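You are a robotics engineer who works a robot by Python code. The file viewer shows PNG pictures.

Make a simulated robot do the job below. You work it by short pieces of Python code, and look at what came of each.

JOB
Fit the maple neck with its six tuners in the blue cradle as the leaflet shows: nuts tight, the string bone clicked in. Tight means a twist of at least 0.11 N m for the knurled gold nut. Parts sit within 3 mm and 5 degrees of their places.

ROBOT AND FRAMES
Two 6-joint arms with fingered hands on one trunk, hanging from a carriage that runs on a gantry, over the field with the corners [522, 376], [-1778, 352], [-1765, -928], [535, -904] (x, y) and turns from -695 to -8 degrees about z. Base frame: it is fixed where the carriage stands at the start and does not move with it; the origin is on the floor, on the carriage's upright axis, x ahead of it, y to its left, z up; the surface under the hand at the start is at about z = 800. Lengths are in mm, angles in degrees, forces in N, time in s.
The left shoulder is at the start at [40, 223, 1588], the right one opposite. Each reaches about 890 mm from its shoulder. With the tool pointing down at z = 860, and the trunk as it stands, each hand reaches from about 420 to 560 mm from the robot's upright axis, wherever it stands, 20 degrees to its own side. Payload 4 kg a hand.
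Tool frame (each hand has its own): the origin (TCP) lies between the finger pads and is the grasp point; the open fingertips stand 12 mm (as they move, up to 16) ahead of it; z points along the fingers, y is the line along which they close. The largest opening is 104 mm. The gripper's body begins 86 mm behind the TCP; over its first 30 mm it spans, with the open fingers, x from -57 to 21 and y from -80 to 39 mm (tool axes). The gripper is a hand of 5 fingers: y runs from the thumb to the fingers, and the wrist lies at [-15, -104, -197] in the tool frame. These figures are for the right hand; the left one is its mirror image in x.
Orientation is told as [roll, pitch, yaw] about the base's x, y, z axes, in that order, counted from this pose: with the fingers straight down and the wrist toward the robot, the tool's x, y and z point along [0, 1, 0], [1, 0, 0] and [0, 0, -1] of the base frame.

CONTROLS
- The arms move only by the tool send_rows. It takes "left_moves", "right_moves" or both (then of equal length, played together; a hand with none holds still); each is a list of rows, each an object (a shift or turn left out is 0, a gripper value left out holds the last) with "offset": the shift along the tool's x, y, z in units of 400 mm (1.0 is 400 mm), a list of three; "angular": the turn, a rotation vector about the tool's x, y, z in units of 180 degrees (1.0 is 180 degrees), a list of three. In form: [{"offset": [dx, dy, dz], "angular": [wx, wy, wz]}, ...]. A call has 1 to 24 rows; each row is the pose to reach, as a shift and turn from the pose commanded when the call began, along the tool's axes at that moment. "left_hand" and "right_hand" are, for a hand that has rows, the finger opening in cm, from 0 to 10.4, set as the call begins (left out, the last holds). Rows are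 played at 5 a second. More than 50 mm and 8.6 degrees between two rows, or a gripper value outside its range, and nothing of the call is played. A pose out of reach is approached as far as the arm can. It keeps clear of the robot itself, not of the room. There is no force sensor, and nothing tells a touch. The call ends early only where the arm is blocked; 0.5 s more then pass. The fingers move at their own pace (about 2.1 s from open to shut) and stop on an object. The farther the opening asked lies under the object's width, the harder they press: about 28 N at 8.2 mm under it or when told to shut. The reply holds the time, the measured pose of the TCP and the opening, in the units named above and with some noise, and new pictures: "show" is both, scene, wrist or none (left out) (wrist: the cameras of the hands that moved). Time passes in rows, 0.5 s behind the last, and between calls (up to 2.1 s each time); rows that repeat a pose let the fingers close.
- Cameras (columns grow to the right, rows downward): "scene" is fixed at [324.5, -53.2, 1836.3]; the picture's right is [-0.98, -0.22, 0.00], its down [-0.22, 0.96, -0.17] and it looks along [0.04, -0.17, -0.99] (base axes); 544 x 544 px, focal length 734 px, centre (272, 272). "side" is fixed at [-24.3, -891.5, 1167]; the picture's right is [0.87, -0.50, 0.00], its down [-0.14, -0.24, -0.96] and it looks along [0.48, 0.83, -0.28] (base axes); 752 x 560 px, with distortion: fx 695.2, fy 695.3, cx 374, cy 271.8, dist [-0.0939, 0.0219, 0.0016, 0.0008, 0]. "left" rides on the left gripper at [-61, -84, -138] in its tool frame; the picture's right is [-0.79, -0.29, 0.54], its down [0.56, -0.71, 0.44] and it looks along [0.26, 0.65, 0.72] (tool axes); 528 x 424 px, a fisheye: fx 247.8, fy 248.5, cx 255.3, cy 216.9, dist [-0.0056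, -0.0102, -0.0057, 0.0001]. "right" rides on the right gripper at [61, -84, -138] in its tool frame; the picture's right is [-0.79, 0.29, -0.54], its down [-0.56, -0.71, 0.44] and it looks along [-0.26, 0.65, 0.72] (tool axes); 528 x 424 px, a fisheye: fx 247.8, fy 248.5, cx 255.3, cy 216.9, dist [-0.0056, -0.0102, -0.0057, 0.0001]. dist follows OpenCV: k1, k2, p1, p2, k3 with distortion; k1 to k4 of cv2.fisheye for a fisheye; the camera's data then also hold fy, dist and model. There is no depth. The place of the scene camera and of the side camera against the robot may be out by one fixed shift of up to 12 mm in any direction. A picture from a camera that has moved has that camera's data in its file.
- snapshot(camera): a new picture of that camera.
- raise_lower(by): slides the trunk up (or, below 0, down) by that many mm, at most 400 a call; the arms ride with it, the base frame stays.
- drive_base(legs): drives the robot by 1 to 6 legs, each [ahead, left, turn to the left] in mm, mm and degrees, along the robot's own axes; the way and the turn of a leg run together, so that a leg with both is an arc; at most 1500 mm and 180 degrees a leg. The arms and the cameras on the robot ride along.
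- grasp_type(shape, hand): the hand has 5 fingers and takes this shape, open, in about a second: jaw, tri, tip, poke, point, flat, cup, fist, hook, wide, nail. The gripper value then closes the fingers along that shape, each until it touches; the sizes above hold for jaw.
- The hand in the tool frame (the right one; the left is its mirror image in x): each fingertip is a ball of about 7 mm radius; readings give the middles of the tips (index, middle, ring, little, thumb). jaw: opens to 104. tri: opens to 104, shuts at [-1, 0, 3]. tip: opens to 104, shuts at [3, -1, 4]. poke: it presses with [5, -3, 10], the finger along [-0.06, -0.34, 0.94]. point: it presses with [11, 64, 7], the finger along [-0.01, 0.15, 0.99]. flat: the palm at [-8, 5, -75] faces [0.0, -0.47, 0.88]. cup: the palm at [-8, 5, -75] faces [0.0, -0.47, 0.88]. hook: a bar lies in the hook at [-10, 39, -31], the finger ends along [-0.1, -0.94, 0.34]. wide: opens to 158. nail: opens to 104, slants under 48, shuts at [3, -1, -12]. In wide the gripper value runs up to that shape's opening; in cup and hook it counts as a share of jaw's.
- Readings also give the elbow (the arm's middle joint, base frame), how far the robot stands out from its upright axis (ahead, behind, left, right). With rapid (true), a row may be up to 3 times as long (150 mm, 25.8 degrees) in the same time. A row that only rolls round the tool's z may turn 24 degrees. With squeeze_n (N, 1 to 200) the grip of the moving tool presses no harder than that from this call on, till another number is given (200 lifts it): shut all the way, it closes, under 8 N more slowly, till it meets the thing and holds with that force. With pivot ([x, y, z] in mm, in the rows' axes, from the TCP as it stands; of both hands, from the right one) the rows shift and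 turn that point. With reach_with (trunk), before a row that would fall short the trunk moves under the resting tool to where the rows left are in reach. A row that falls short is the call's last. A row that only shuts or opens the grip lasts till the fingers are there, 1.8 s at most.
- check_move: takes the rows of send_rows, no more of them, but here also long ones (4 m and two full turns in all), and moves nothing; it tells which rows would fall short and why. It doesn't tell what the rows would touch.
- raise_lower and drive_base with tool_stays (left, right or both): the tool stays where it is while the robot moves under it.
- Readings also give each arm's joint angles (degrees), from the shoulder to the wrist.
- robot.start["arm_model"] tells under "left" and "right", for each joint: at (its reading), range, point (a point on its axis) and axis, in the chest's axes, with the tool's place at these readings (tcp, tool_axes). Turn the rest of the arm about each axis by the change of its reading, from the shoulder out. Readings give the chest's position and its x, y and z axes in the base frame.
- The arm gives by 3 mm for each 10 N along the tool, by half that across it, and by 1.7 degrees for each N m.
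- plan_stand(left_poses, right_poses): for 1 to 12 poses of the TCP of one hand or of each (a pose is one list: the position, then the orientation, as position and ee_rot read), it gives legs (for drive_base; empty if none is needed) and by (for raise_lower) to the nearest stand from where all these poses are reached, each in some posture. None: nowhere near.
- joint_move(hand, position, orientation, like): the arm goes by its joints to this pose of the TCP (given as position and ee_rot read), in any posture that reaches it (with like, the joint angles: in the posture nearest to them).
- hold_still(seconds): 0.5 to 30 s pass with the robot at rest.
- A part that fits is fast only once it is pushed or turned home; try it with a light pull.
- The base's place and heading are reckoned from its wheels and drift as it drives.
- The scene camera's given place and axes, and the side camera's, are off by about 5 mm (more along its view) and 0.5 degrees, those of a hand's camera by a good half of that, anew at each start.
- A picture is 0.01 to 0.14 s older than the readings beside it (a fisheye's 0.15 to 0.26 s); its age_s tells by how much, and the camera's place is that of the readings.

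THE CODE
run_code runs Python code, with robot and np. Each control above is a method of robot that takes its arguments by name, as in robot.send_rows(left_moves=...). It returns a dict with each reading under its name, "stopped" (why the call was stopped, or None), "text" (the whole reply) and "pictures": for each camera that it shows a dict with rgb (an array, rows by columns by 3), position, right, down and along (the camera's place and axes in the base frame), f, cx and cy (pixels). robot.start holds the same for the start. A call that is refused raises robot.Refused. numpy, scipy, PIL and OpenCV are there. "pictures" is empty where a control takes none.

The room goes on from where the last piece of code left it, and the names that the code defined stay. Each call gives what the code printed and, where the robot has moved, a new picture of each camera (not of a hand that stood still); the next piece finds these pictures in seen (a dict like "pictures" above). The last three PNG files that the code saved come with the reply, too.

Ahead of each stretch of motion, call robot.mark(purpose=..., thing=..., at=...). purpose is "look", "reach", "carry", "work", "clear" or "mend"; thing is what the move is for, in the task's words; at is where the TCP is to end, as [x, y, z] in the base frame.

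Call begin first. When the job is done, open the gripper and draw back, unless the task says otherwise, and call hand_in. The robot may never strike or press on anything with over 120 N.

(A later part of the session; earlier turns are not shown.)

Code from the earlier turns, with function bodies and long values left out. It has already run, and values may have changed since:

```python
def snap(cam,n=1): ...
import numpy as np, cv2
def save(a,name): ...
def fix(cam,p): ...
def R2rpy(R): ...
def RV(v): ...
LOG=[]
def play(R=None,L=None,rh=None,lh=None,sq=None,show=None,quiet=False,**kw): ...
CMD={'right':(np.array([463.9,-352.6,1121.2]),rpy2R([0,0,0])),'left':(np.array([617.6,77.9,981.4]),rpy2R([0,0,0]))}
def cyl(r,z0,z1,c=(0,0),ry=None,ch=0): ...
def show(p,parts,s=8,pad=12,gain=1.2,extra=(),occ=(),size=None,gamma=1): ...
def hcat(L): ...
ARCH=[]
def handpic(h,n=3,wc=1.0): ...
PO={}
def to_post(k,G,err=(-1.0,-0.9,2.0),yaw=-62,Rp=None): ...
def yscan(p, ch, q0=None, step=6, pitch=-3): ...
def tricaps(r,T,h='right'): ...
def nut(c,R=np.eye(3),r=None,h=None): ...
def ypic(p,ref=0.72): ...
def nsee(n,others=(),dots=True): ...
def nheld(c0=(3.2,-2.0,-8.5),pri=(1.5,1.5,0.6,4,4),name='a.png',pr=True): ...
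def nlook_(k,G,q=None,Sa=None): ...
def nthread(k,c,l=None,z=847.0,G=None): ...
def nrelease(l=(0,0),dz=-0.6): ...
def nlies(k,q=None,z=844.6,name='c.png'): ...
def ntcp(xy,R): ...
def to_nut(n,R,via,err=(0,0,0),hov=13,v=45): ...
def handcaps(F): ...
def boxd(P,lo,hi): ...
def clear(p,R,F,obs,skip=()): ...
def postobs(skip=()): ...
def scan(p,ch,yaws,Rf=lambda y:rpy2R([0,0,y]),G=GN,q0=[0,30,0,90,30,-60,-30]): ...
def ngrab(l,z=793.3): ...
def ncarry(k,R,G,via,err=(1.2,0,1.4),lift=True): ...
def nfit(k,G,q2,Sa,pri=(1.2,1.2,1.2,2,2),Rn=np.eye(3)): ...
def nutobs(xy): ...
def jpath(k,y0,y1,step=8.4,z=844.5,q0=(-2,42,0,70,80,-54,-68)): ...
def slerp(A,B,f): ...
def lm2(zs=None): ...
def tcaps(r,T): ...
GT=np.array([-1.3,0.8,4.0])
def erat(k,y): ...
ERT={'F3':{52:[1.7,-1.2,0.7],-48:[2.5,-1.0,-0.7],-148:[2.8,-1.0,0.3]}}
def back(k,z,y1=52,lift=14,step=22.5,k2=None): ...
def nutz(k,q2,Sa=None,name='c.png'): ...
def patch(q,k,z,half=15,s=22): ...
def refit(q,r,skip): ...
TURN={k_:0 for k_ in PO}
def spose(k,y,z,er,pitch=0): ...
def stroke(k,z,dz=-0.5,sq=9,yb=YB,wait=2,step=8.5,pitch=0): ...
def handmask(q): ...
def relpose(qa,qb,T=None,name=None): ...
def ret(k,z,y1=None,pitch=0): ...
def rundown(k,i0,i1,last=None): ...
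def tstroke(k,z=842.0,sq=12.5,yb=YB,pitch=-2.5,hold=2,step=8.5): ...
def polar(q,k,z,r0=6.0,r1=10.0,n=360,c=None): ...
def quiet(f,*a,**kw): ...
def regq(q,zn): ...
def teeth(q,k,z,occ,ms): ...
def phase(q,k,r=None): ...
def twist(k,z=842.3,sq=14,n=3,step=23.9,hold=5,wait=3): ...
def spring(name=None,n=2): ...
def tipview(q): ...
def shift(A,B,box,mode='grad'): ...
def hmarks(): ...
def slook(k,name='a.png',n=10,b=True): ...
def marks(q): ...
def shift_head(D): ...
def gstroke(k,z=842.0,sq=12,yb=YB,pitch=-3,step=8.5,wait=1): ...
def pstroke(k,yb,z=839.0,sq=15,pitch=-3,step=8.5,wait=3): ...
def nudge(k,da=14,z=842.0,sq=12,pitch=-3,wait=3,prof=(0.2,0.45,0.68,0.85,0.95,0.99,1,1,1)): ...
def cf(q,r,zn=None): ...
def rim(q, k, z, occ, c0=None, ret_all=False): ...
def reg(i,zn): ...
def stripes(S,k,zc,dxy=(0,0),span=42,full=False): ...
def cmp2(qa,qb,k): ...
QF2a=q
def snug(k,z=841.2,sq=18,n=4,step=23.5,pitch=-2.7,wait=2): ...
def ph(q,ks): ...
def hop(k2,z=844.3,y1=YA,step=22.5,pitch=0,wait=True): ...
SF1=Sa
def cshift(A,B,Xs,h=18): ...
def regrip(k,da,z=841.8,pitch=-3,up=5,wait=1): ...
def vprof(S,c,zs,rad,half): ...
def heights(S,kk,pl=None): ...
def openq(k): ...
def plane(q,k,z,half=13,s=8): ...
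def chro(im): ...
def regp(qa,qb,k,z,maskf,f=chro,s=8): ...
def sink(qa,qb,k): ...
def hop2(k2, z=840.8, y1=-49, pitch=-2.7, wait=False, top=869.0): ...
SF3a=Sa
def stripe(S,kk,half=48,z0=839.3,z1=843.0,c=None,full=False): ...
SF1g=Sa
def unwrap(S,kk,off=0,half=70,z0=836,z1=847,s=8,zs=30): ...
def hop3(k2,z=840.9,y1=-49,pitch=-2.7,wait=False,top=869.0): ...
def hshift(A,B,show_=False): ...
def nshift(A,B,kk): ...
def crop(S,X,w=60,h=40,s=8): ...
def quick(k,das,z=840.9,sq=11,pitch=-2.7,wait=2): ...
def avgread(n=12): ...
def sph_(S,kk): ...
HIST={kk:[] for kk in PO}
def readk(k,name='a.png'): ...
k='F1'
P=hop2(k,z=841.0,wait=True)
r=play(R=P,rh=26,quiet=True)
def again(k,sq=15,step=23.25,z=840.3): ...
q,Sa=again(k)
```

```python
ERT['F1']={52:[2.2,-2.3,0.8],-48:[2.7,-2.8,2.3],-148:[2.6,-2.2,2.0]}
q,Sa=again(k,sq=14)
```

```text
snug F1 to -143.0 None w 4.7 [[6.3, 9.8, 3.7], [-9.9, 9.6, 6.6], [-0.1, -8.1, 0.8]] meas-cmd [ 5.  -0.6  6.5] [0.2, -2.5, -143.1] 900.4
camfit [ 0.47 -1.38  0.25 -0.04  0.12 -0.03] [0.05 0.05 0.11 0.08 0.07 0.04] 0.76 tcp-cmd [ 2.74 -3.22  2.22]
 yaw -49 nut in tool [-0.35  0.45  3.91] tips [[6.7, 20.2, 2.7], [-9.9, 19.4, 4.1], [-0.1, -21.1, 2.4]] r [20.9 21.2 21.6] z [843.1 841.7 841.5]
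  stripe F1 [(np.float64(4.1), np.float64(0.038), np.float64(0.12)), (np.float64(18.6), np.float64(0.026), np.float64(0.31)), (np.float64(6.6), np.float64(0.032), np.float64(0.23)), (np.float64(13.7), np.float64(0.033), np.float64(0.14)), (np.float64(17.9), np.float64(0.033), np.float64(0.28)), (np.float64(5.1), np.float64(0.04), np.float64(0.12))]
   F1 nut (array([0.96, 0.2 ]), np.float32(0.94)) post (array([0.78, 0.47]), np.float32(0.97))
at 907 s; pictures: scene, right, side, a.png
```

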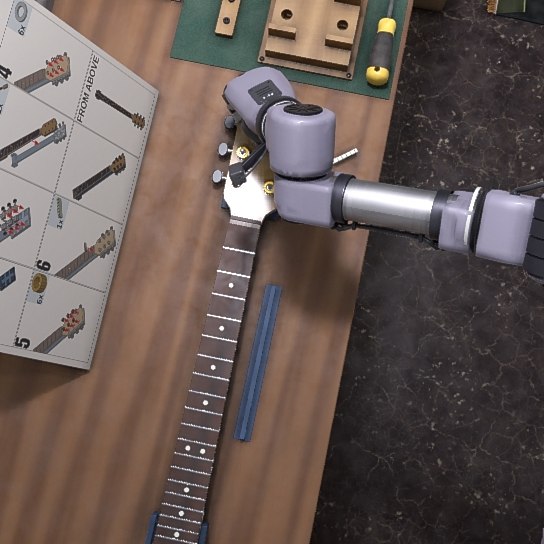

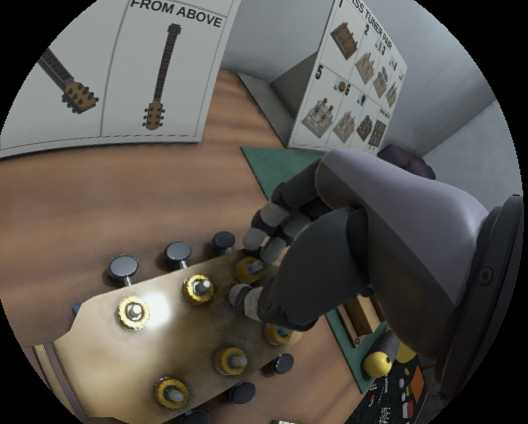

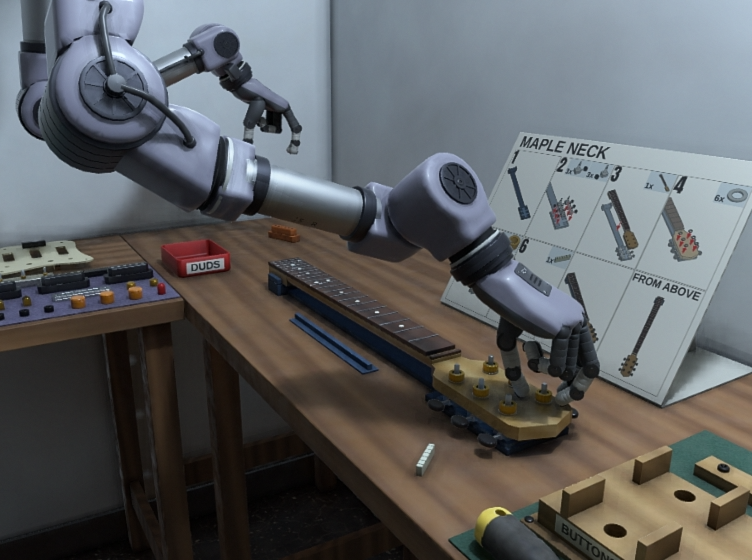

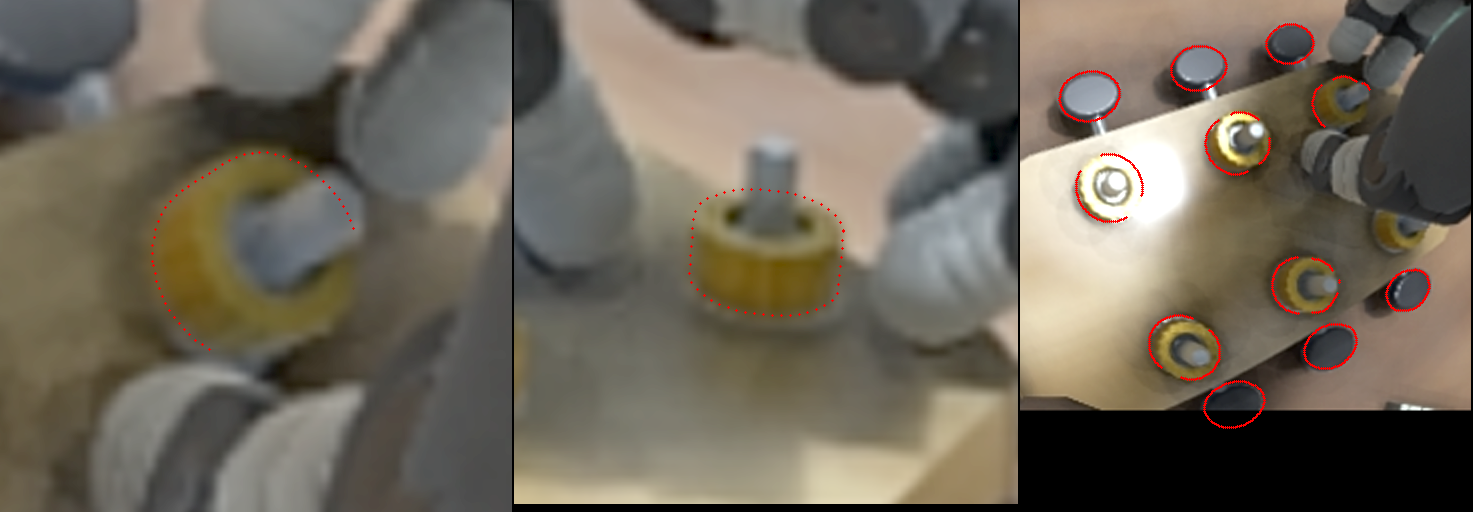

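```python
nshift(SF1,HIST['F1'][-1][1],'F1'); hshift(SF1,HIST['F1'][-1][1])
def probe(k,sq,da=14,wait=3,z=None):
    p0,R=CMD['right']; _,pit,ya=R2rpy(R); z=z or 841.0; d=p0-spose(k,ya,z,erat(k,ya),pit)[0]
    def P_(y): p,R_=spose(k,y,z,erat(k,y),pit); return (p+d,R_)
    P=[(p0,R)]*wait+[P_(ya-da*f) for f in (0.35,0.75,1,1)]
    r=play(R=P,rh=0,sq=sq,quiet=True); F=np.array(r['right_fingertips'])
    print('probe',k,sq,'N',r['stopped'],'w',r['right_gripper_width'],F[[0,1,4]].tolist(),'meas-cmd',(np.array(r['right_position'])-CMD['right'][0]).round(1),r['right_ee_rot'],r['clock'])
    Sq=fix('side',snap('side',6)); Qq=handpic('right',4)
    save(hcat([show(Sq,[cyl(3,853.8,853.9,PO[k])],s=12,size=56,gamma=0.6),show(Qq,[cyl(3,844.8,844.9,PO[k])],s=10,size=64,gamma=0.6)]),'c.png')
    p1,R1=CMD['right']; r=play(R=[(p1,R1),P_(ya-da*0.5),P_(ya-0.4),(p0,R)],rh=26,quiet=True); TURN[k]+=da
    return readk(k)
q,Sa=probe(k,3)
```

```text
F1 nut (array([-0.29,  0.2 ]), np.float32(0.97)) post (array([-0.28,  0.34]), np.float32(0.97))
[([0.44, -0.09], 0.9700000286102295), ([-0.11, 0.1], 0.8399999737739563), ([-0.58, -0.04], 0.8500000238418579), ([-0.32, 0.03], 0.9900000095367432), ([-0.88, 0.17], 0.949999988079071)]
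probe F1 3 N None w 0.7 [[6.1, 8.4, 5.2], [-10.2, 9.1, 4.4], [-0.1, -9.4, 3.6]] meas-cmd [ 2.9 -2.1  3.4] [0.2, -3.0, -62.9] 910.4
camfit [ 0.58 -1.68  0.1   0.14  0.27 -0.29] [0.05 0.05 0.1  0.08 0.07 0.03] 0.72 tcp-cmd [ 1.9  -3.    2.13]
 yaw -49 nut in tool [0.15 1.21 3.84] tips [[6.1, 19.8, 3.7], [-10.0, 20.3, 4.3], [-0.4, -19.8, 2.8]] r [19.5 21.6 21. ] z [841.9 841.3 841.2]
  stripe F1 [(np.float64(4.1), np.float64(0.038), np.float64(0.12)), (np.float64(18.6), np.float64(0.026), np.float64(0.31)), (np.float64(6.6), np.float64(0.032), np.float64(0.23)), (np.float64(13.7), np.float64(0.033), np.float64(0.14)), (np.float64(17.9), np.float64(0.033), np.float64(0.28)), (np.float64(5.1), np.float64(0.04), np.float64(0.12)), (np.float64(11.9), np.float64(0.031), np.float64(0.28))]
at 916 s; pictures: scene, right, side, c.png, a.png
```

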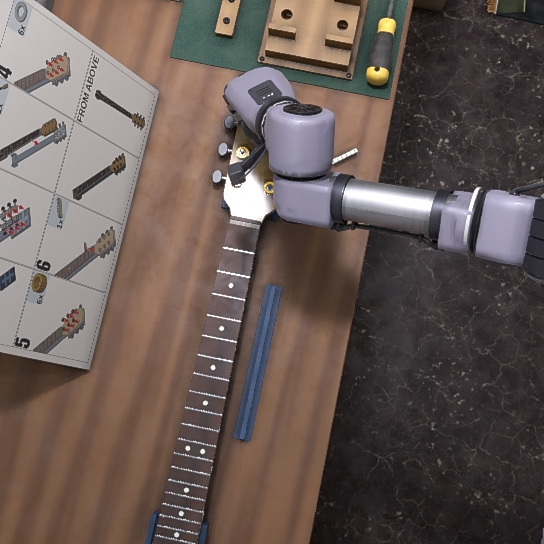

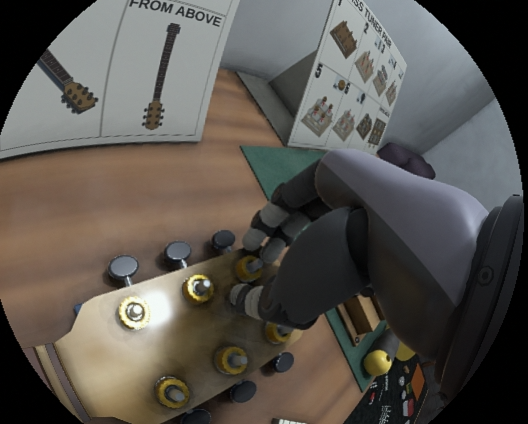

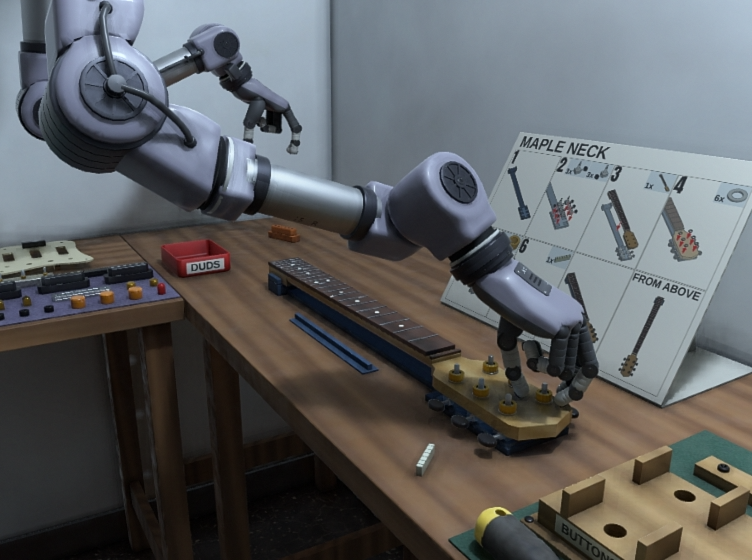

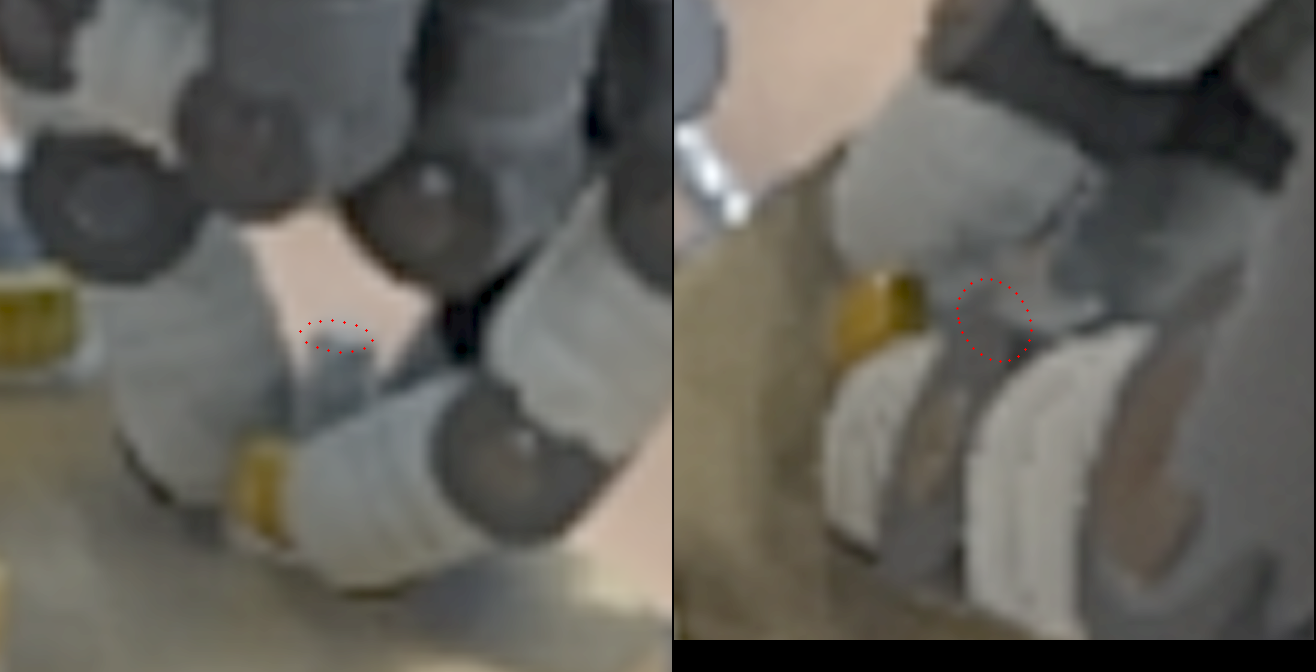

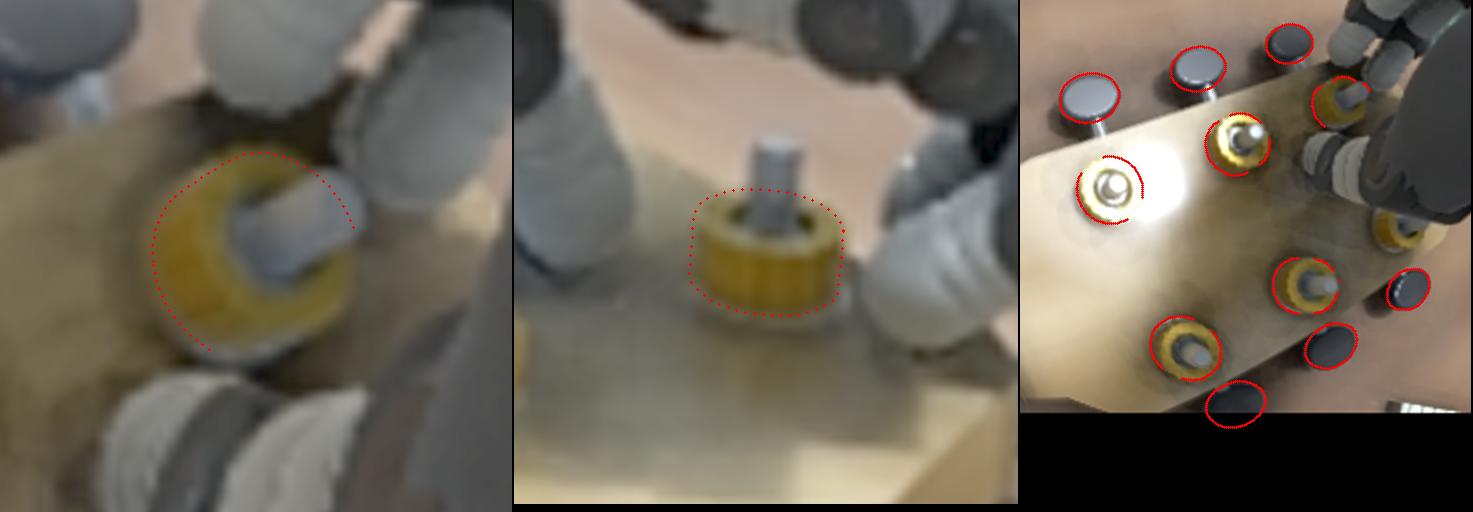

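```python
Cs=fix('scene',snap('scene',24)); a=Cs['rgb'][255:375,0:125]; a=np.ascontiguousarray(np.rot90(a,-1)); 
A=cv2.resize(a,None,fx=7,fy=7,interpolation=cv2.INTER_CUBIC)
b=QF2a['rgb'][55:165,255:375].astype(float); b=np.clip((b/b.max())**0.8*255,0,255).astype(np.uint8); B=cv2.resize(b,None,fx=7,fy=7,interpolation=cv2.INTER_CUBIC)
save(hcat([A,B]),'a.png')
s=SF3a['rgb'][125:400,440:752].astype(float); s=np.clip((s/170)**0.8*255,0,255).astype(np.uint8); save(cv2.resize(s,None,fx=4.6,fy=4.6,interpolation=cv2.INTER_CUBIC),'b.png')
print(len(ARCH), robot.snapshot(camera='scene').keys())
```

```text
221 dict_keys(['stopped', 'text', 'taken', 'pictures'])
at 922 s; pictures: a.png, b.png
```

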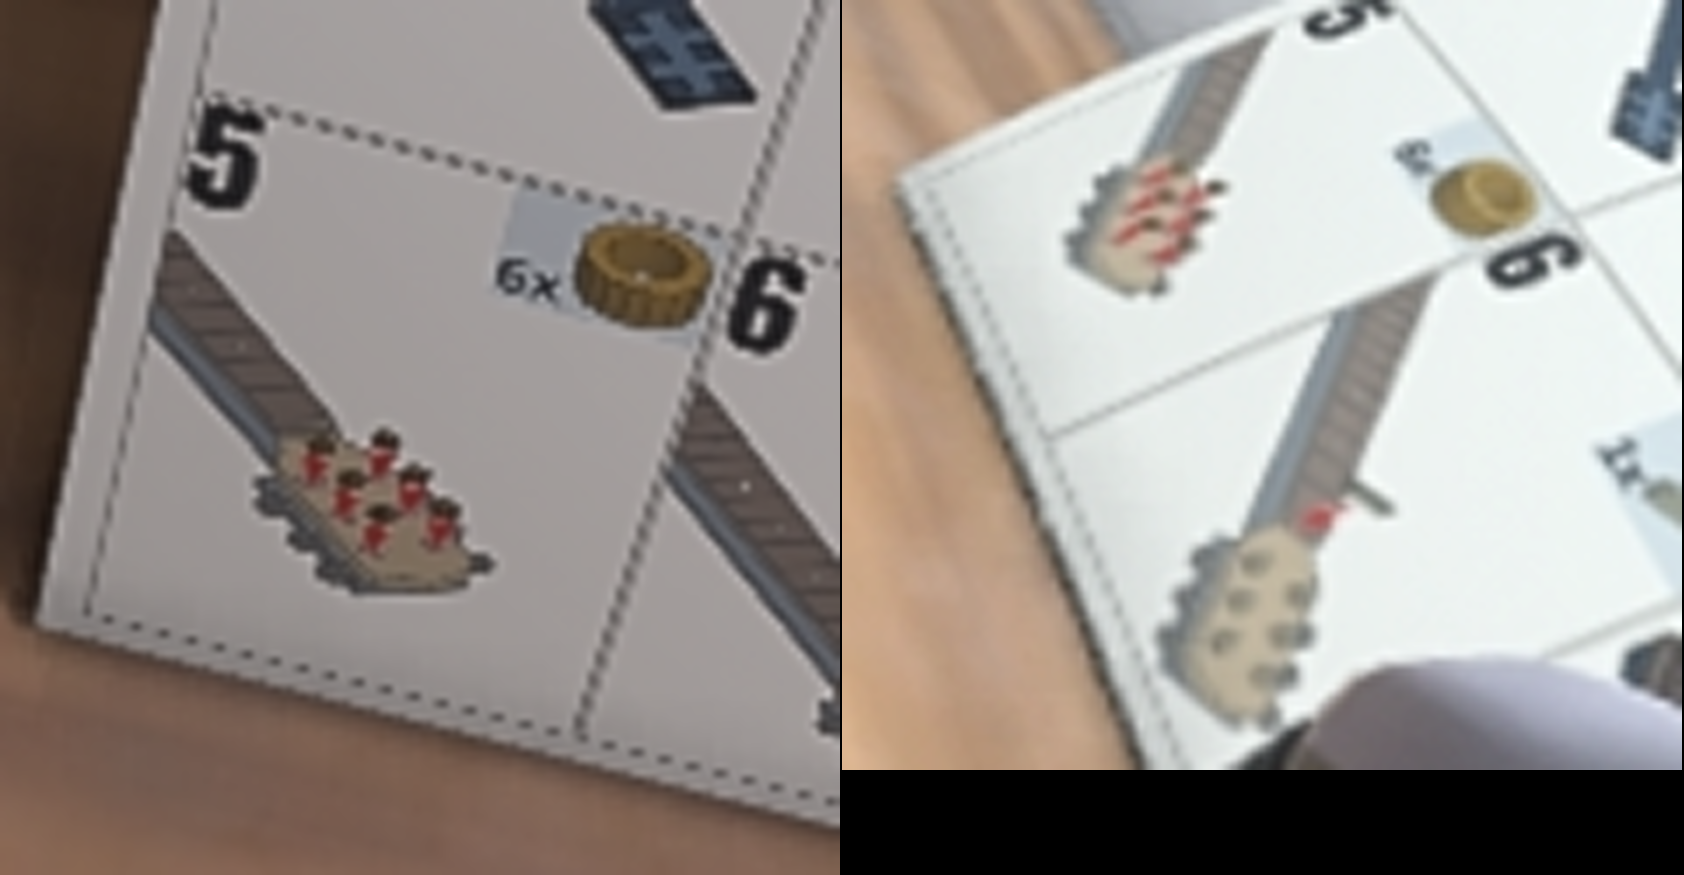

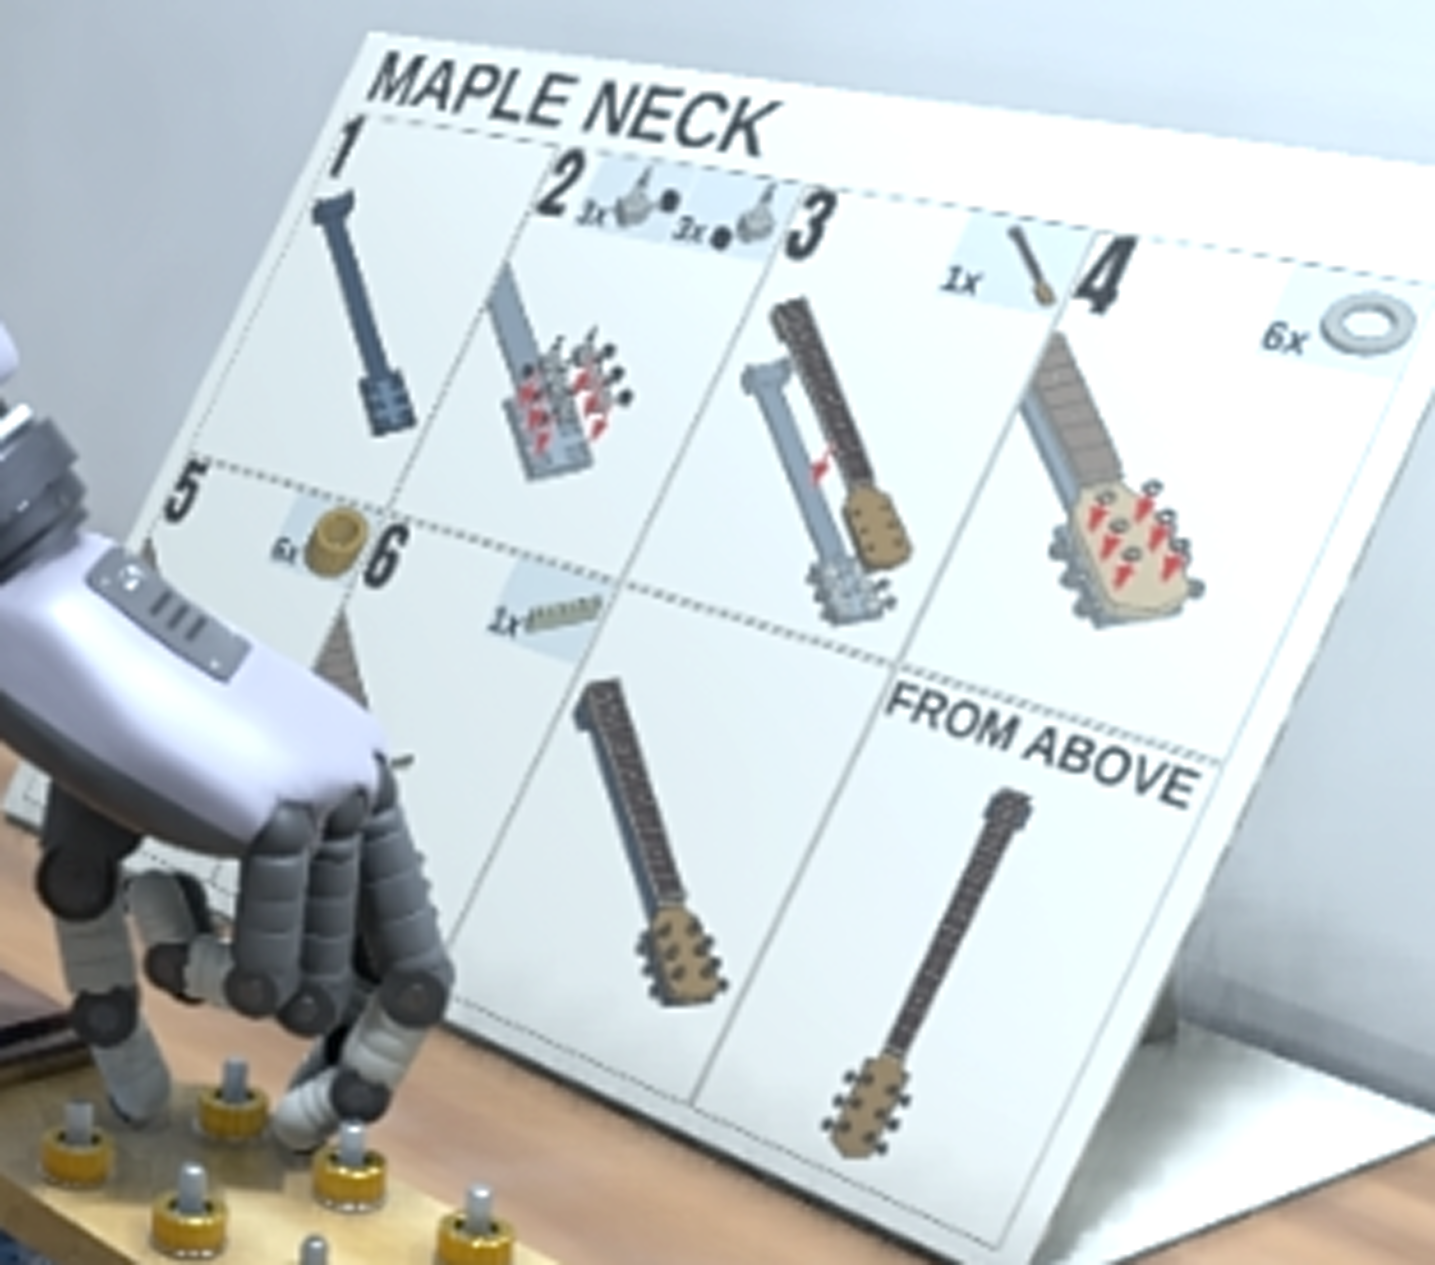

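```python
print(len(LOG),type(LOG[-1]))
e=LOG[-1]
print(e.keys() if isinstance(e,dict) else e)
for i,e in enumerate(LOG):
    try:
        if isinstance(e,dict) and e.get('right_gripper_width',99)<22:
            F=np.array(e['right_fingertips']); print(i,e['clock'],e.get('right_shape'),'w',e['right_gripper_width'],np.round(e['right_position'],1).tolist(),round(e['right_ee_rot'][2]),F[[0,1,4]].tolist() if e.get('right_shape')=='tri' else F[[0,4]].tolist())
    except Exception as x: print(i,x)
```

```text
324 <class 'tuple'>
({'right': (array([ 443.66, -413.75,  842.66]), array([[ 0.75,  0.66,  0.03],
       [ 0.66, -0.75, -0.04],
       [-0.  ,  0.05, -1.  ]])), 'left': (array([ 480.72,  385.71, 1011.3 ]), array([[-0.,  1.,  0.],
       [ 1.,  0.,  0.],
       [ 0.,  0., -1.]]))}, {'stopped': None, 'text': "clock: 914.0\nleft_position: [480.5, 385.2, 1009.0]\nleft_ee_rot: [0.0, -0.1, 0.2]\nleft_gripper_width: 70.9\nleft_shape: tri\nleft_fingertips: [[-8.8, 43.5, 4.6], [9.7, 42.8, 4.5], [26.2, -7.3, -56.4], [41.6, -9.9, -61.5], [0.7, -44.3, 2.6]]\nleft_joint angles: [-8.6, 5.3, 0.0, 123.2, 3.8, -77.4, 3.0]\nleft_elbow: [79.1, 350.5, 1103.4]\nright_position: [445.7, -415.8, 846.3]\nright_ee_rot: [0.1, -2.4, -49.1]\nright_gripper_width: 26.7\nright_shape: tri\nright_fingertips: [[6.1, 19.8, 3.7], [-10.0, 20.3, 4.3], [-25.9, -6.9, -56.0], [-42.0, -8.7, -61.7], [-0.4, -19.8, 2.8]]\nright_joint angles: [-11.2, 22.8, 0.0, 81.3, -14.2, -47.7, 65.9]\nright_elbow: [70.0, -260.5, 1130.4]\nright joints allow a turn about the tool's z of: [130.0, -140.0]\ntrunk travel left (down, up): [-621.0, 179.0]\nrobot x, y, heading: [62.7, 98.0, 0.1]\nstands out: [491.0, 94.0, 351.0, 568.0]\nchest position: [60.5, 95.6, 1448.3]\nchest axes: [[1.0, 0.0016, 0.0002], [-0.0016, 1.0, -0.0002], [-0.0002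, 0.0002, 1.0]]", 'clock': 914.0, 'left_position': [480.5, 385.2, 1009.0], 'left_ee_rot': [0.0, -0.1, 0.2], 'left_gripper_width': 70.9, 'left_shape': 'tri', 'left_fingertips': [[-8.8, 43.5, 4.6], [9.7, 42.8, 4.5], [26.2, -7.3, -56.4], [41.6, -9.9, -61.5], [0.7, -44.3, 2.6]], 'left_joint angles': [-8.6, 5.3, 0.0, 123.2, 3.8, -77.4, 3.0], 'left_elbow': [79.1, 350.5, 1103.4], 'right_position': [445.7, -415.8, 846.3], 'right_ee_rot': [0.1, -2.4, -49.1], 'right_gripper_width': 26.7, 'right_shape': 'tri', 'right_fingertips': [[6.1, 19.8, 3.7], [-10.0, 20.3, 4.3], [-25.9, -6.9, -56.0], [-42.0, -8.7, -61.7], [-0.4, -19.8, 2.8]], 'right_joint angles': [-11.2, 22.8, 0.0, 81.3, -14.2, -47.7, 65.9], 'right_elbow': [70.0, -260.5, 1130.4], "right joints allow a turn about the tool's z of": [130.0, -140.0], 'trunk travel left (down, up)': [-621.0, 179.0], 'robot x, y, heading': [62.7, 98.0, 0.1], 'stands out': [491.0, 94.0, 351.0, 568.0], 'chest position': [60.5, 95.6, 1448.3], 'chest axes': [[1.0, 0.0016, 0.0002], [-0.0016, 1.0, -0.0002], [-0.0002, 0.0002, 1.0]]})
at 922 s; pictures: none, as the robot has not moved
```

```python
def circR(F):
    A=np.c_[2*F[:,:2],np.ones(3)]; s=np.linalg.solve(A,(F[:,:2]**2).sum(1)); return s[:2],np.sqrt(s[2]+s[0]**2+s[1]**2)
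for i,(c,e) in enumerate(LOG):
    if e['right_gripper_width']<21:
        F=np.array(e['right_fingertips']); p=np.array(e['right_position']); sh=e['right_shape']
        near=min(PO,key=lambda kk:np.linalg.norm(PO[kk]-p[:2])); near=near if np.linalg.norm(PO[near]-p[:2])<12 else '--'
        if sh=='tri':
            cc,R_=circR(F[[0,1,4]]); print(i,e['clock'],sh,near,'w',e['right_gripper_width'],'z %.1f cmd %.1f'%(p[2],c['right'][0][2]),'yaw',round(e['right_ee_rot'][2]),'R %.1f'%R_,'ys',F[[0,1,4],1].tolist(),'tx',F[4,0])
        elif e['clock']>200: print(i,e['clock'],sh,near,'w',e['right_gripper_width'],'z %.1f'%p[2],'d %.1f'%np.linalg.norm(F[0]-F[4]))
```

```text
R 17.2 ys [14.9, 14.8, -17.4] tx -0.5
58 100.5 tri -- w 17.9 z 880.0 cmd 879.4 yaw 5 R 16.5 ys [14.9, 14.8, -15.8] tx 0.3
61 105.0 tri -- w 2.4 z 828.2 cmd 828.2 yaw 26 R 10.6 ys [5.6, 6.3, -10.8] tx 0.4
62 108.5 tri N3 w 2.5 z 845.7 cmd 844.6 yaw 114 R 10.3 ys [5.3, 6.3, -10.8] tx 0.0
63 110.4 tri N3 w 3.1 z 842.6 cmd 840.8 yaw 127 R 10.6 ys [5.5, 6.3, -10.8] tx 0.0
64 112.8 tri N3 w 2.2 z 836.9 cmd 836.0 yaw 125 R 9.9 ys [5.9, 6.3, -9.3] tx -0.2
65 114.8 tri N3 w 19.0 z 836.8 cmd 836.0 yaw 125 R 18.2 ys [16.3, 16.1, -17.7] tx 1.0
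66 116.0 tri N3 w 18.8 z 882.0 cmd 881.8 yaw 117 R 18.2 ys [16.3, 16.1, -17.7] tx 1.0
102 200.2 nail F3 w 10.7 z 851.6 d 25.9
103 201.5 nail F3 w 10.7 z 838.5 d 25.9
104 202.4 nail F3 w 10.7 z 833.6 d 25.9
105 202.9 nail F3 w 10.7 z 832.8 d 25.9
109 210.6 nail -- w 13.3 z 805.4 d 27.3
110 214.1 nail N1 w 0.0 z 853.4 d 12.0
113 220.0 nail -- w 12.6 z 828.3 d 28.6
114 221.6 nail N3 w 11.3 z 855.2 d 27.5
115 222.8 nail N3 w 11.3 z 835.5 d 27.5
116 223.7 nail N3 w 11.3 z 831.6 d 27.5
120 231.0 nail -- w 12.3 z 804.8 d 28.3
121 233.9 nail N1 w 10.4 z 853.1 d 26.6
122 235.2 nail N1 w 9.7 z 836.0 d 25.3
123 236.0 nail N1 w 9.7 z 832.3 d 25.3
127 243.2 nail -- w 13.0 z 805.6 d 27.3
128 246.3 nail N2 w 0.0 z 853.2 d 12.7
131 251.3 nail -- w 10.8 z 828.7 d 26.3
132 253.2 nail N2 w 9.4 z 852.7 d 26.5
133 254.3 nail N2 w 9.4 z 835.5 d 26.5
134 255.4 nail N2 w 9.4 z 833.1 d 26.5
139 268.6 tri -- w 8.9 z 815.4 cmd 811.9 yaw 65 R 9.9 ys [9.0, 9.8, -6.0] tx 0.6
140 269.7 tri -- w 6.8 z 827.6 cmd 825.9 yaw 65 R 9.9 ys [9.5, 6.2, -7.3] tx 0.7
144 276.1 nail -- w 12.6 z 792.9 d 28.1
145 277.2 nail -- w 11.1 z 810.8 d 27.7
146 281.0 nail N3 w 11.1 z 853.2 d 27.7
147 282.2 nail N3 w 11.2 z 834.2 d 26.6
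151 290.3 nail -- w 13.1 z 794.8 d 28.3
152 291.4 nail -- w 11.4 z 809.8 d 26.5
153 292.3 nail -- w 11.4 z 812.5 d 26.5
154 295.5 nail N2 w 10.7 z 853.9 d 27.1
155 296.7 nail N2 w 10.7 z 837.8 d 27.1
156 297.8 nail N2 w 11.3 z 834.0 d 27.3
160 305.9 nail -- w 13.4 z 794.9 d 27.5
161 309.9 nail N1 w 12.2 z 851.4 d 26.4
162 311.2 nail N1 w 11.8 z 835.0 d 26.4
163 311.4 nail N1 w 11.7 z 835.0 d 26.4
167 319.9 nail -- w 11.8 z 796.7 d 27.0
168 321.4 nail -- w 11.8 z 818.4 d 27.0
169 327.2 nail F1 w 10.6 z 852.0 d 27.2
170 328.2 nail F1 w 10.7 z 838.4 d 27.2
171 328.6 nail F1 w 10.6 z 838.1 d 27.2
177 342.3 nail -- w 10.8 z 795.4 d 26.1
178 345.6 nail F2 w 10.2 z 852.9 d 27.1
179 346.8 nail F2 w 10.2 z 836.1 d 27.4
180 347.8 nail F2 w 10.7 z 834.8 d 27.0
184 355.8 nail -- w 13.7 z 794.1 d 26.9
185 358.9 nail F3 w 11.2 z 850.0 d 26.7
186 360.1 nail F3 w 11.2 z 835.6 d 27.9
187 361.2 nail F3 w 11.3 z 833.3 d 26.9
190 372.1 tri F3 w 9.9 z 848.4 cmd 847.7 yaw 52 R 14.6 ys [12.6, 11.9, -14.2] tx 0.3
191 375.0 tri F3 w 11.6 z 846.1 cmd 846.8 yaw -48 R 13.6 ys [10.6, 11.3, -13.3] tx 0.6
192 377.8 tri F3 w 11.7 z 847.8 cmd 847.3 yaw -148 R 13.4 ys [11.1, 11.3, -12.8] tx -0.1
194 388.5 tri F3 w 7.8 z 848.6 cmd 847.0 yaw -136 R 13.5 ys [9.7, 9.1, -14.4] tx 1.6
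196 398.7 tri F3 w 11.5 z 846.4 cmd 846.6 yaw -137 R 13.2 ys [12.3, 10.6, -11.7] tx 0.0
198 409.2 tri F3 w 11.8 z 846.6 cmd 846.5 yaw -137 R 13.3 ys [11.3, 11.0, -12.4] tx -0.1
200 419.3 tri F3 w 10.3 z 848.3 cmd 846.4 yaw -137 R 13.5 ys [10.9, 12.3, -12.1] tx 0.4
202 427.4 tri F3 w 8.6 z 851.2 cmd 847.2 yaw -48 R 9.5 ys [8.0, 8.5, -6.5] tx -0.2
204 432.5 tri F3 w 6.3 z 846.7 cmd 842.8 yaw -137 R 9.8 ys [8.8, 7.9, -7.2] tx 1.3
207 443.8 tri N3 w 10.5 z 848.2 cmd 847.5 yaw -142 R 13.1 ys [10.9, 12.2, -11.6] tx -0.7
209 454.2 tri N3 w 11.9 z 848.8 cmd 847.0 yaw -142 R 13.5 ys [11.3, 10.6, -13.5] tx 0.2
211 464.5 tri N3 w 7.5 z 847.8 cmd 846.4 yaw -142 R 12.7 ys [9.8, 8.7, -13.1] tx 0.8
213 474.9 tri N3 w 10.3 z 847.9 cmd 846.1 yaw -142 R 13.3 ys [10.5, 10.5, -13.3] tx -1.1
215 485.1 tri N3 w 9.3 z 847.3 cmd 845.9 yaw -142 R 13.0 ys [11.2, 10.0, -12.8] tx -0.5
218 495.3 tri N3 w 10.9 z 847.2 cmd 845.7 yaw -135 R 12.0 ys [9.6, 8.9, -11.7] tx -1.2
221 502.4 tri N3 w 8.2 z 848.8 cmd 846.2 yaw -135 R 9.6 ys [8.6, 11.0, -5.1] tx -1.7
224 512.1 tri N2 w 4.6 z 849.1 cmd 848.6 yaw -135 R 13.1 ys [10.9, 9.3, -13.3] tx -1.2
227 523.0 tri N2 w 11.2 z 849.2 cmd 848.7 yaw -142 R 13.1 ys [11.3, 8.8, -13.2] tx -0.7
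228 523.8 tri N2 w 12.6 z 848.2 cmd 845.7 yaw -142 R 13.0 ys [11.3, 8.9, -13.2] tx -0.7
231 536.3 tri N2 w 4.3 z 847.8 cmd 846.8 yaw -142 R 12.8 ys [10.6, 10.5, -12.3] tx -0.3
233 546.9 tri N2 w 6.1 z 846.5 cmd 846.5 yaw -142 R 11.5 ys [10.0, 10.0, -10.1] tx -0.7
235 557.6 tri N2 w 0.9 z 847.3 cmd 846.3 yaw -142 R 10.5 ys [6.1, 8.1, -10.0] tx 0.5
237 566.9 tri N2 w 7.2 z 852.1 cmd 846.0 yaw -115 R 9.7 ys [7.1, 8.9, -6.5] tx -1.8
240 573.2 tri N2 w 0.0 z 850.7 cmd 843.0 yaw -114 R 11.5 ys [4.6, -4.2, -4.0] tx -0.2
242 577.6 tri N2 w 0.0 z 847.4 cmd 845.6 yaw -128 R 9.5 ys [6.0, 4.2, -9.0] tx -0.1
245 583.7 tri N2 w 1.3 z 851.1 cmd 845.6 yaw -129 R 9.1 ys [4.9, 8.5, -5.8] tx -0.4
248 601.8 tri F2 w 8.3 z 850.1 cmd 847.7 yaw -142 R 13.5 ys [10.9, 11.6, -12.8] tx -0.2
250 612.4 tri F2 w 10.1 z 847.4 cmd 847.2 yaw -142 R 13.1 ys [10.0, 10.1, -13.2] tx -1.6
252 621.8 tri F2 w 7.7 z 846.6 cmd 846.6 yaw -142 R 13.4 ys [11.3, 11.6, -12.8] tx -1.3
254 632.2 tri F2 w 6.7 z 846.6 cmd 846.3 yaw -142 R 11.8 ys [8.9, 9.6, -10.8] tx 0.0
256 642.7 tri F2 w 0.0 z 847.9 cmd 846.1 yaw -142 R 11.0 ys [6.9, 8.6, -10.5] tx -2.1
258 654.5 tri F2 w 0.0 z 852.2 cmd 845.5 yaw -100 R 9.5 ys [3.9, 10.3, -6.6] tx -3.4
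260 661.9 tri F2 w 0.0 z 847.7 cmd 844.7 yaw -143 R 14.1 ys [-4.1, 11.4, -3.5] tx -0.2
262 672.2 tri F1 w 9.0 z 849.3 cmd 847.5 yaw -142 R 13.5 ys [11.1, 10.1, -13.7] tx -0.3
264 682.8 tri F1 w 9.4 z 848.0 cmd 847.0 yaw -142 R 13.0 ys [10.0, 10.2, -13.1] tx -0.8
266 693.3 tri F1 w 9.0 z 847.2 cmd 846.4 yaw -142 R 13.8 ys [9.7, 11.2, -13.6] tx 1.1
268 703.6 tri F1 w 8.4 z 847.7 cmd 846.1 yaw -142 R 13.4 ys [9.3, 10.1, -14.4] tx -1.3
270 714.1 tri F1 w 7.6 z 848.9 cmd 845.9 yaw -142 R 13.5 ys [9.6, 11.1, -13.3] tx -1.0
272 727.9 tri F1 w 0.0 z 851.5 cmd 845.1 yaw -142 R 8.1 ys [7.0, 4.6, -3.0] tx -4.2
274 733.2 tri F1 w 2.5 z 847.6 cmd 844.2 yaw -143 R 9.7 ys [3.8, 9.6, -6.5] tx -0.3
276 743.0 tri N1 w 6.4 z 849.3 cmd 847.3 yaw -142 R 13.2 ys [9.4, 9.9, -13.6] tx 0.1
278 753.4 tri N1 w 8.7 z 848.8 cmd 846.8 yaw -142 R 13.0 ys [10.0, 12.4, -11.8] tx -0.6
280 763.2 tri N1 w 8.4 z 847.3 cmd 846.2 yaw -142 R 13.3 ys [10.1, 8.8, -14.6] tx 0.3
282 773.7 tri N1 w 9.0 z 847.9 cmd 845.9 yaw -142 R 13.0 ys [8.7, 9.6, -14.0] tx -0.8
284 784.0 tri N1 w 4.3 z 848.1 cmd 845.7 yaw -142 R 11.1 ys [5.3, 6.8, -11.8] tx 0.0
286 793.5 tri N1 w 10.1 z 847.8 cmd 845.2 yaw -142 R 12.2 ys [11.1, 9.4, -11.0] tx -0.1
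288 799.8 tri N1 w 2.0 z 847.4 cmd 844.3 yaw -143 R 10.7 ys [6.1, 9.1, -10.1] tx -3.0
291 807.0 tri N1 w 0.0 z 851.7 cmd 844.3 yaw -143 R 8.3 ys [9.9, 11.0, -1.2] tx -1.3
294 818.1 tri N1 w 2.1 z 846.5 cmd 842.5 yaw -144 R 10.2 ys [6.3, 11.6, -5.7] tx 0.6
297 828.1 tri N3 w 0.1 z 847.8 cmd 842.6 yaw -143 R 10.2 ys [13.9, 4.5, -3.3] tx 4.1
299 835.9 tri N2 w 0.0 z 847.8 cmd 842.9 yaw -143 R 11.2 ys [12.1, 8.7, -8.2] tx -0.1
301 844.2 tri F3 w 0.1 z 849.1 cmd 843.3 yaw -143 R 20.5 ys [-7.5, 11.4, -1.0] tx -4.6
303 852.3 tri F2 w 0.0 z 850.0 cmd 843.4 yaw -148 R 11.2 ys [5.6, -5.1, -5.3] tx -0.7
305 857.9 tri F1 w 0.0 z 847.7 cmd 843.5 yaw -63 R 10.7 ys [10.0, 2.5, -9.6] tx 0.6
308 864.3 tri N1 w 0.1 z 851.7 cmd 842.8 yaw -90 R 8.5 ys [6.5, 2.3, -6.1] tx -1.2
310 869.1 tri N1 w 0.1 z 845.8 cmd 842.9 yaw -66 R 9.8 ys [9.3, 6.8, -7.6] tx 0.0
312 873.0 tri N1 w 7.5 z 846.2 cmd 841.8 yaw -143 R 10.2 ys [-3.9, 9.8, -4.8] tx -5.0
314 883.2 tri N1 w 0.2 z 848.1 cmd 841.8 yaw -147 R 8.7 ys [3.3, 10.1, -1.4] tx 0.2
316 889.4 tri F1 w 0.1 z 846.8 cmd 842.7 yaw -143 R 12.8 ys [10.3, 11.9, -11.1] tx -0.9
318 894.8 tri F1 w 0.1 z 847.6 cmd 842.5 yaw -143 R 11.5 ys [3.6, 12.6, -7.1] tx 0.8
320 900.4 tri F1 w 4.7 z 848.7 cmd 842.2 yaw -143 R 10.8 ys [9.8, 9.6, -8.1] tx -0.1
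322 910.4 tri F1 w 0.7 z 846.1 cmd 842.7 yaw -63 R 11.0 ys [8.4, 9.1, -9.4] tx -0.1
at 922 s; pictures: none, as the robot has not moved
```

```python
def touchprobe(k,w=11.7,da=14,wait=2,z=841.0,sq=10):
    p0,R=CMD['right']; _,pit,ya=R2rpy(R); d=p0-spose(k,ya,z,erat(k,ya),pit)[0]
    def P_(y): p,R_=spose(k,y,z,erat(k,y),pit); return (p+d,R_)
    P=[(p0,R)]*wait+[P_(ya-da*f) for f in (0.35,0.75,1,1)]
    r=play(R=P,rh=w,sq=sq,quiet=True); F=np.array(r['right_fingertips'])
    print('touch',k,w,r['stopped'],'w',r['right_gripper_width'],F[[0,1,4]].tolist(),circR(F[[0,1,4]]),'meas-cmd',(np.array(r['right_position'])-CMD['right'][0]).round(1),r['right_ee_rot'],r['clock'])
    Sq=fix('side',snap('side',6)); Qq=handpic('right',4)
    save(hcat([show(Sq,[cyl(3,853.8,853.9,PO[k])],s=12,size=56,gamma=0.6),show(Qq,[cyl(3,844.8,844.9,PO[k])],s=10,size=64,gamma=0.6)]),'c.png')
    p1,R1=CMD['right']; r=play(R=[(p1,R1),P_(ya-da*0.5),P_(ya-0.4),(p0,R)],rh=26,quiet=True); TURN[k]+=da
    q,Sa=slook(k,None,n=24); s=sph_(Sa,k); HIST[k].append((s,Sa,q,TURN[k])); print('  stripe',k,[float(h[0][0]) for h in HIST[k]],s); return q,Sa
q,Sa=touchprobe(k)
```

```text
touch F1 11.7 None w 13.1 [[6.3, 13.3, 3.9], [-9.5, 12.7, 4.5], [0.2, -13.4, 3.2]] (array([-1.14,  0.95]), np.float64(14.416188585736444)) meas-cmd [ 3.2 -2.5  4.6] [0.2, -2.7, -63.1] 926.3
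camfit [ 0.13 -1.14 -0.66  0.14  0.28 -0.2 ] [0.05 0.05 0.1  0.07 0.06 0.03] 0.69 tcp-cmd [ 2.34 -1.73  2.57]
 yaw -49 nut in tool [-1.    1.86  4.32] tips [[7.6, 19.9, 4.7], [-9.7, 21.3, 3.5], [-1.1, -20.2, 3.0]] r [20.  21.2 22.1] z [841.3 842.6 841.4]
  stripe F1 [4.1, 18.6, 6.6, 13.7, 17.9, 5.1, 11.9, 19.8] (np.float64(19.8), np.float64(0.039), np.float64(0.23))
at 932 s; pictures: scene, side, c.png
```

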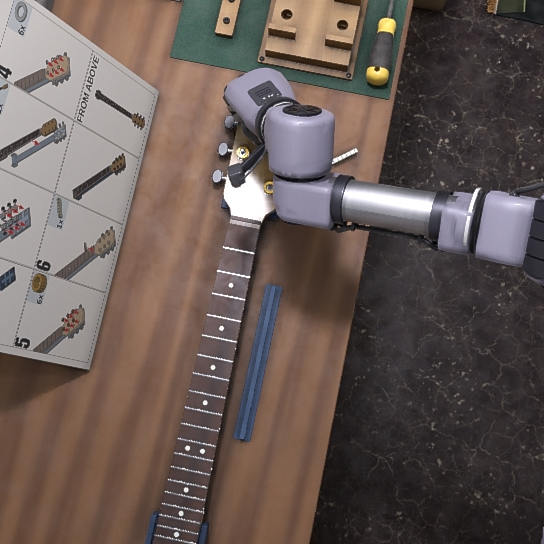

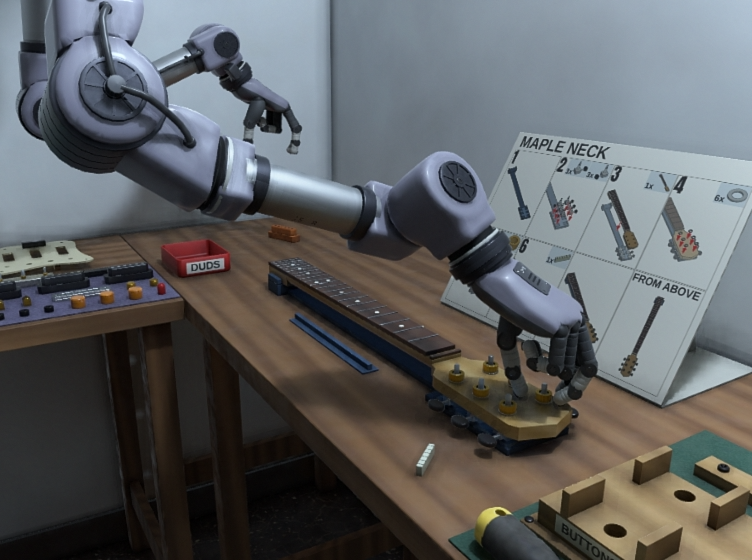

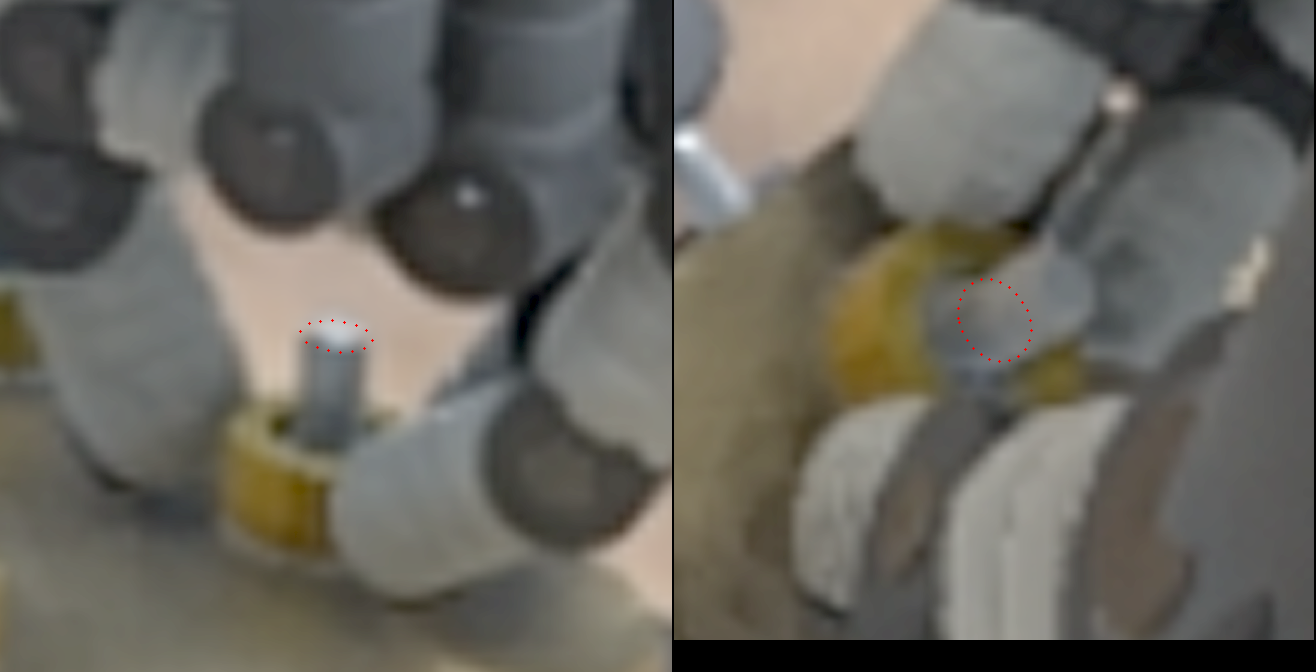

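```python
p0,R=CMD['right']; up=np.array([0,0,1.0])
r=play(R=[(p0,R),(p0,R),(p0+up*2,R),(p0+up*4,R),(p0+up*4.3,R),(p0+up*4.3,R)],rh=10.3,sq=10,quiet=True); F=np.array(r['right_fingertips'])
print(r['right_gripper_width'],F[[0,1,4]].tolist(),circR(F[[0,1,4]]),r['right_position'],np.array(r['right_position'])-CMD['right'][0])
Sq=fix('side',snap('side',12)); Qq=handpic('right',6); PULL0=(p0,R)
save(hcat([show(HIST[k][-1][1],[cyl(3,853.8,853.9,PO[k])],s=12,size=56,gamma=0.6),show(Sq,[cyl(3,853.8,853.9,PO[k])],s=12,size=56,gamma=0.6)]),'c.png')
save(show(Qq,[cyl(3,844.8,844.9,PO[k])],s=10,size=64,gamma=0.6),'b.png'); hshift(HIST[k][-1][1],Sq)
```

```text
9.0 [[6.3, 10.0, 3.0], [-9.7, 11.5, 3.6], [-0.4, -11.6, 3.0]] (array([-2.62,  0.93]), np.float64(12.723301350740712)) [446.0, -415.5, 849.4] [ 2.34 -1.75  2.44]
[([-0.23, -0.02], 0.9800000190734863), ([-0.07, -0.05], 0.8700000047683716), ([-0.2, -0.08], 0.949999988079071), ([-0.19, 0.04], 1.0), ([-0.14, -0.02], 0.9700000286102295)]
at 936 s; pictures: scene, right, side, c.png, b.png
```

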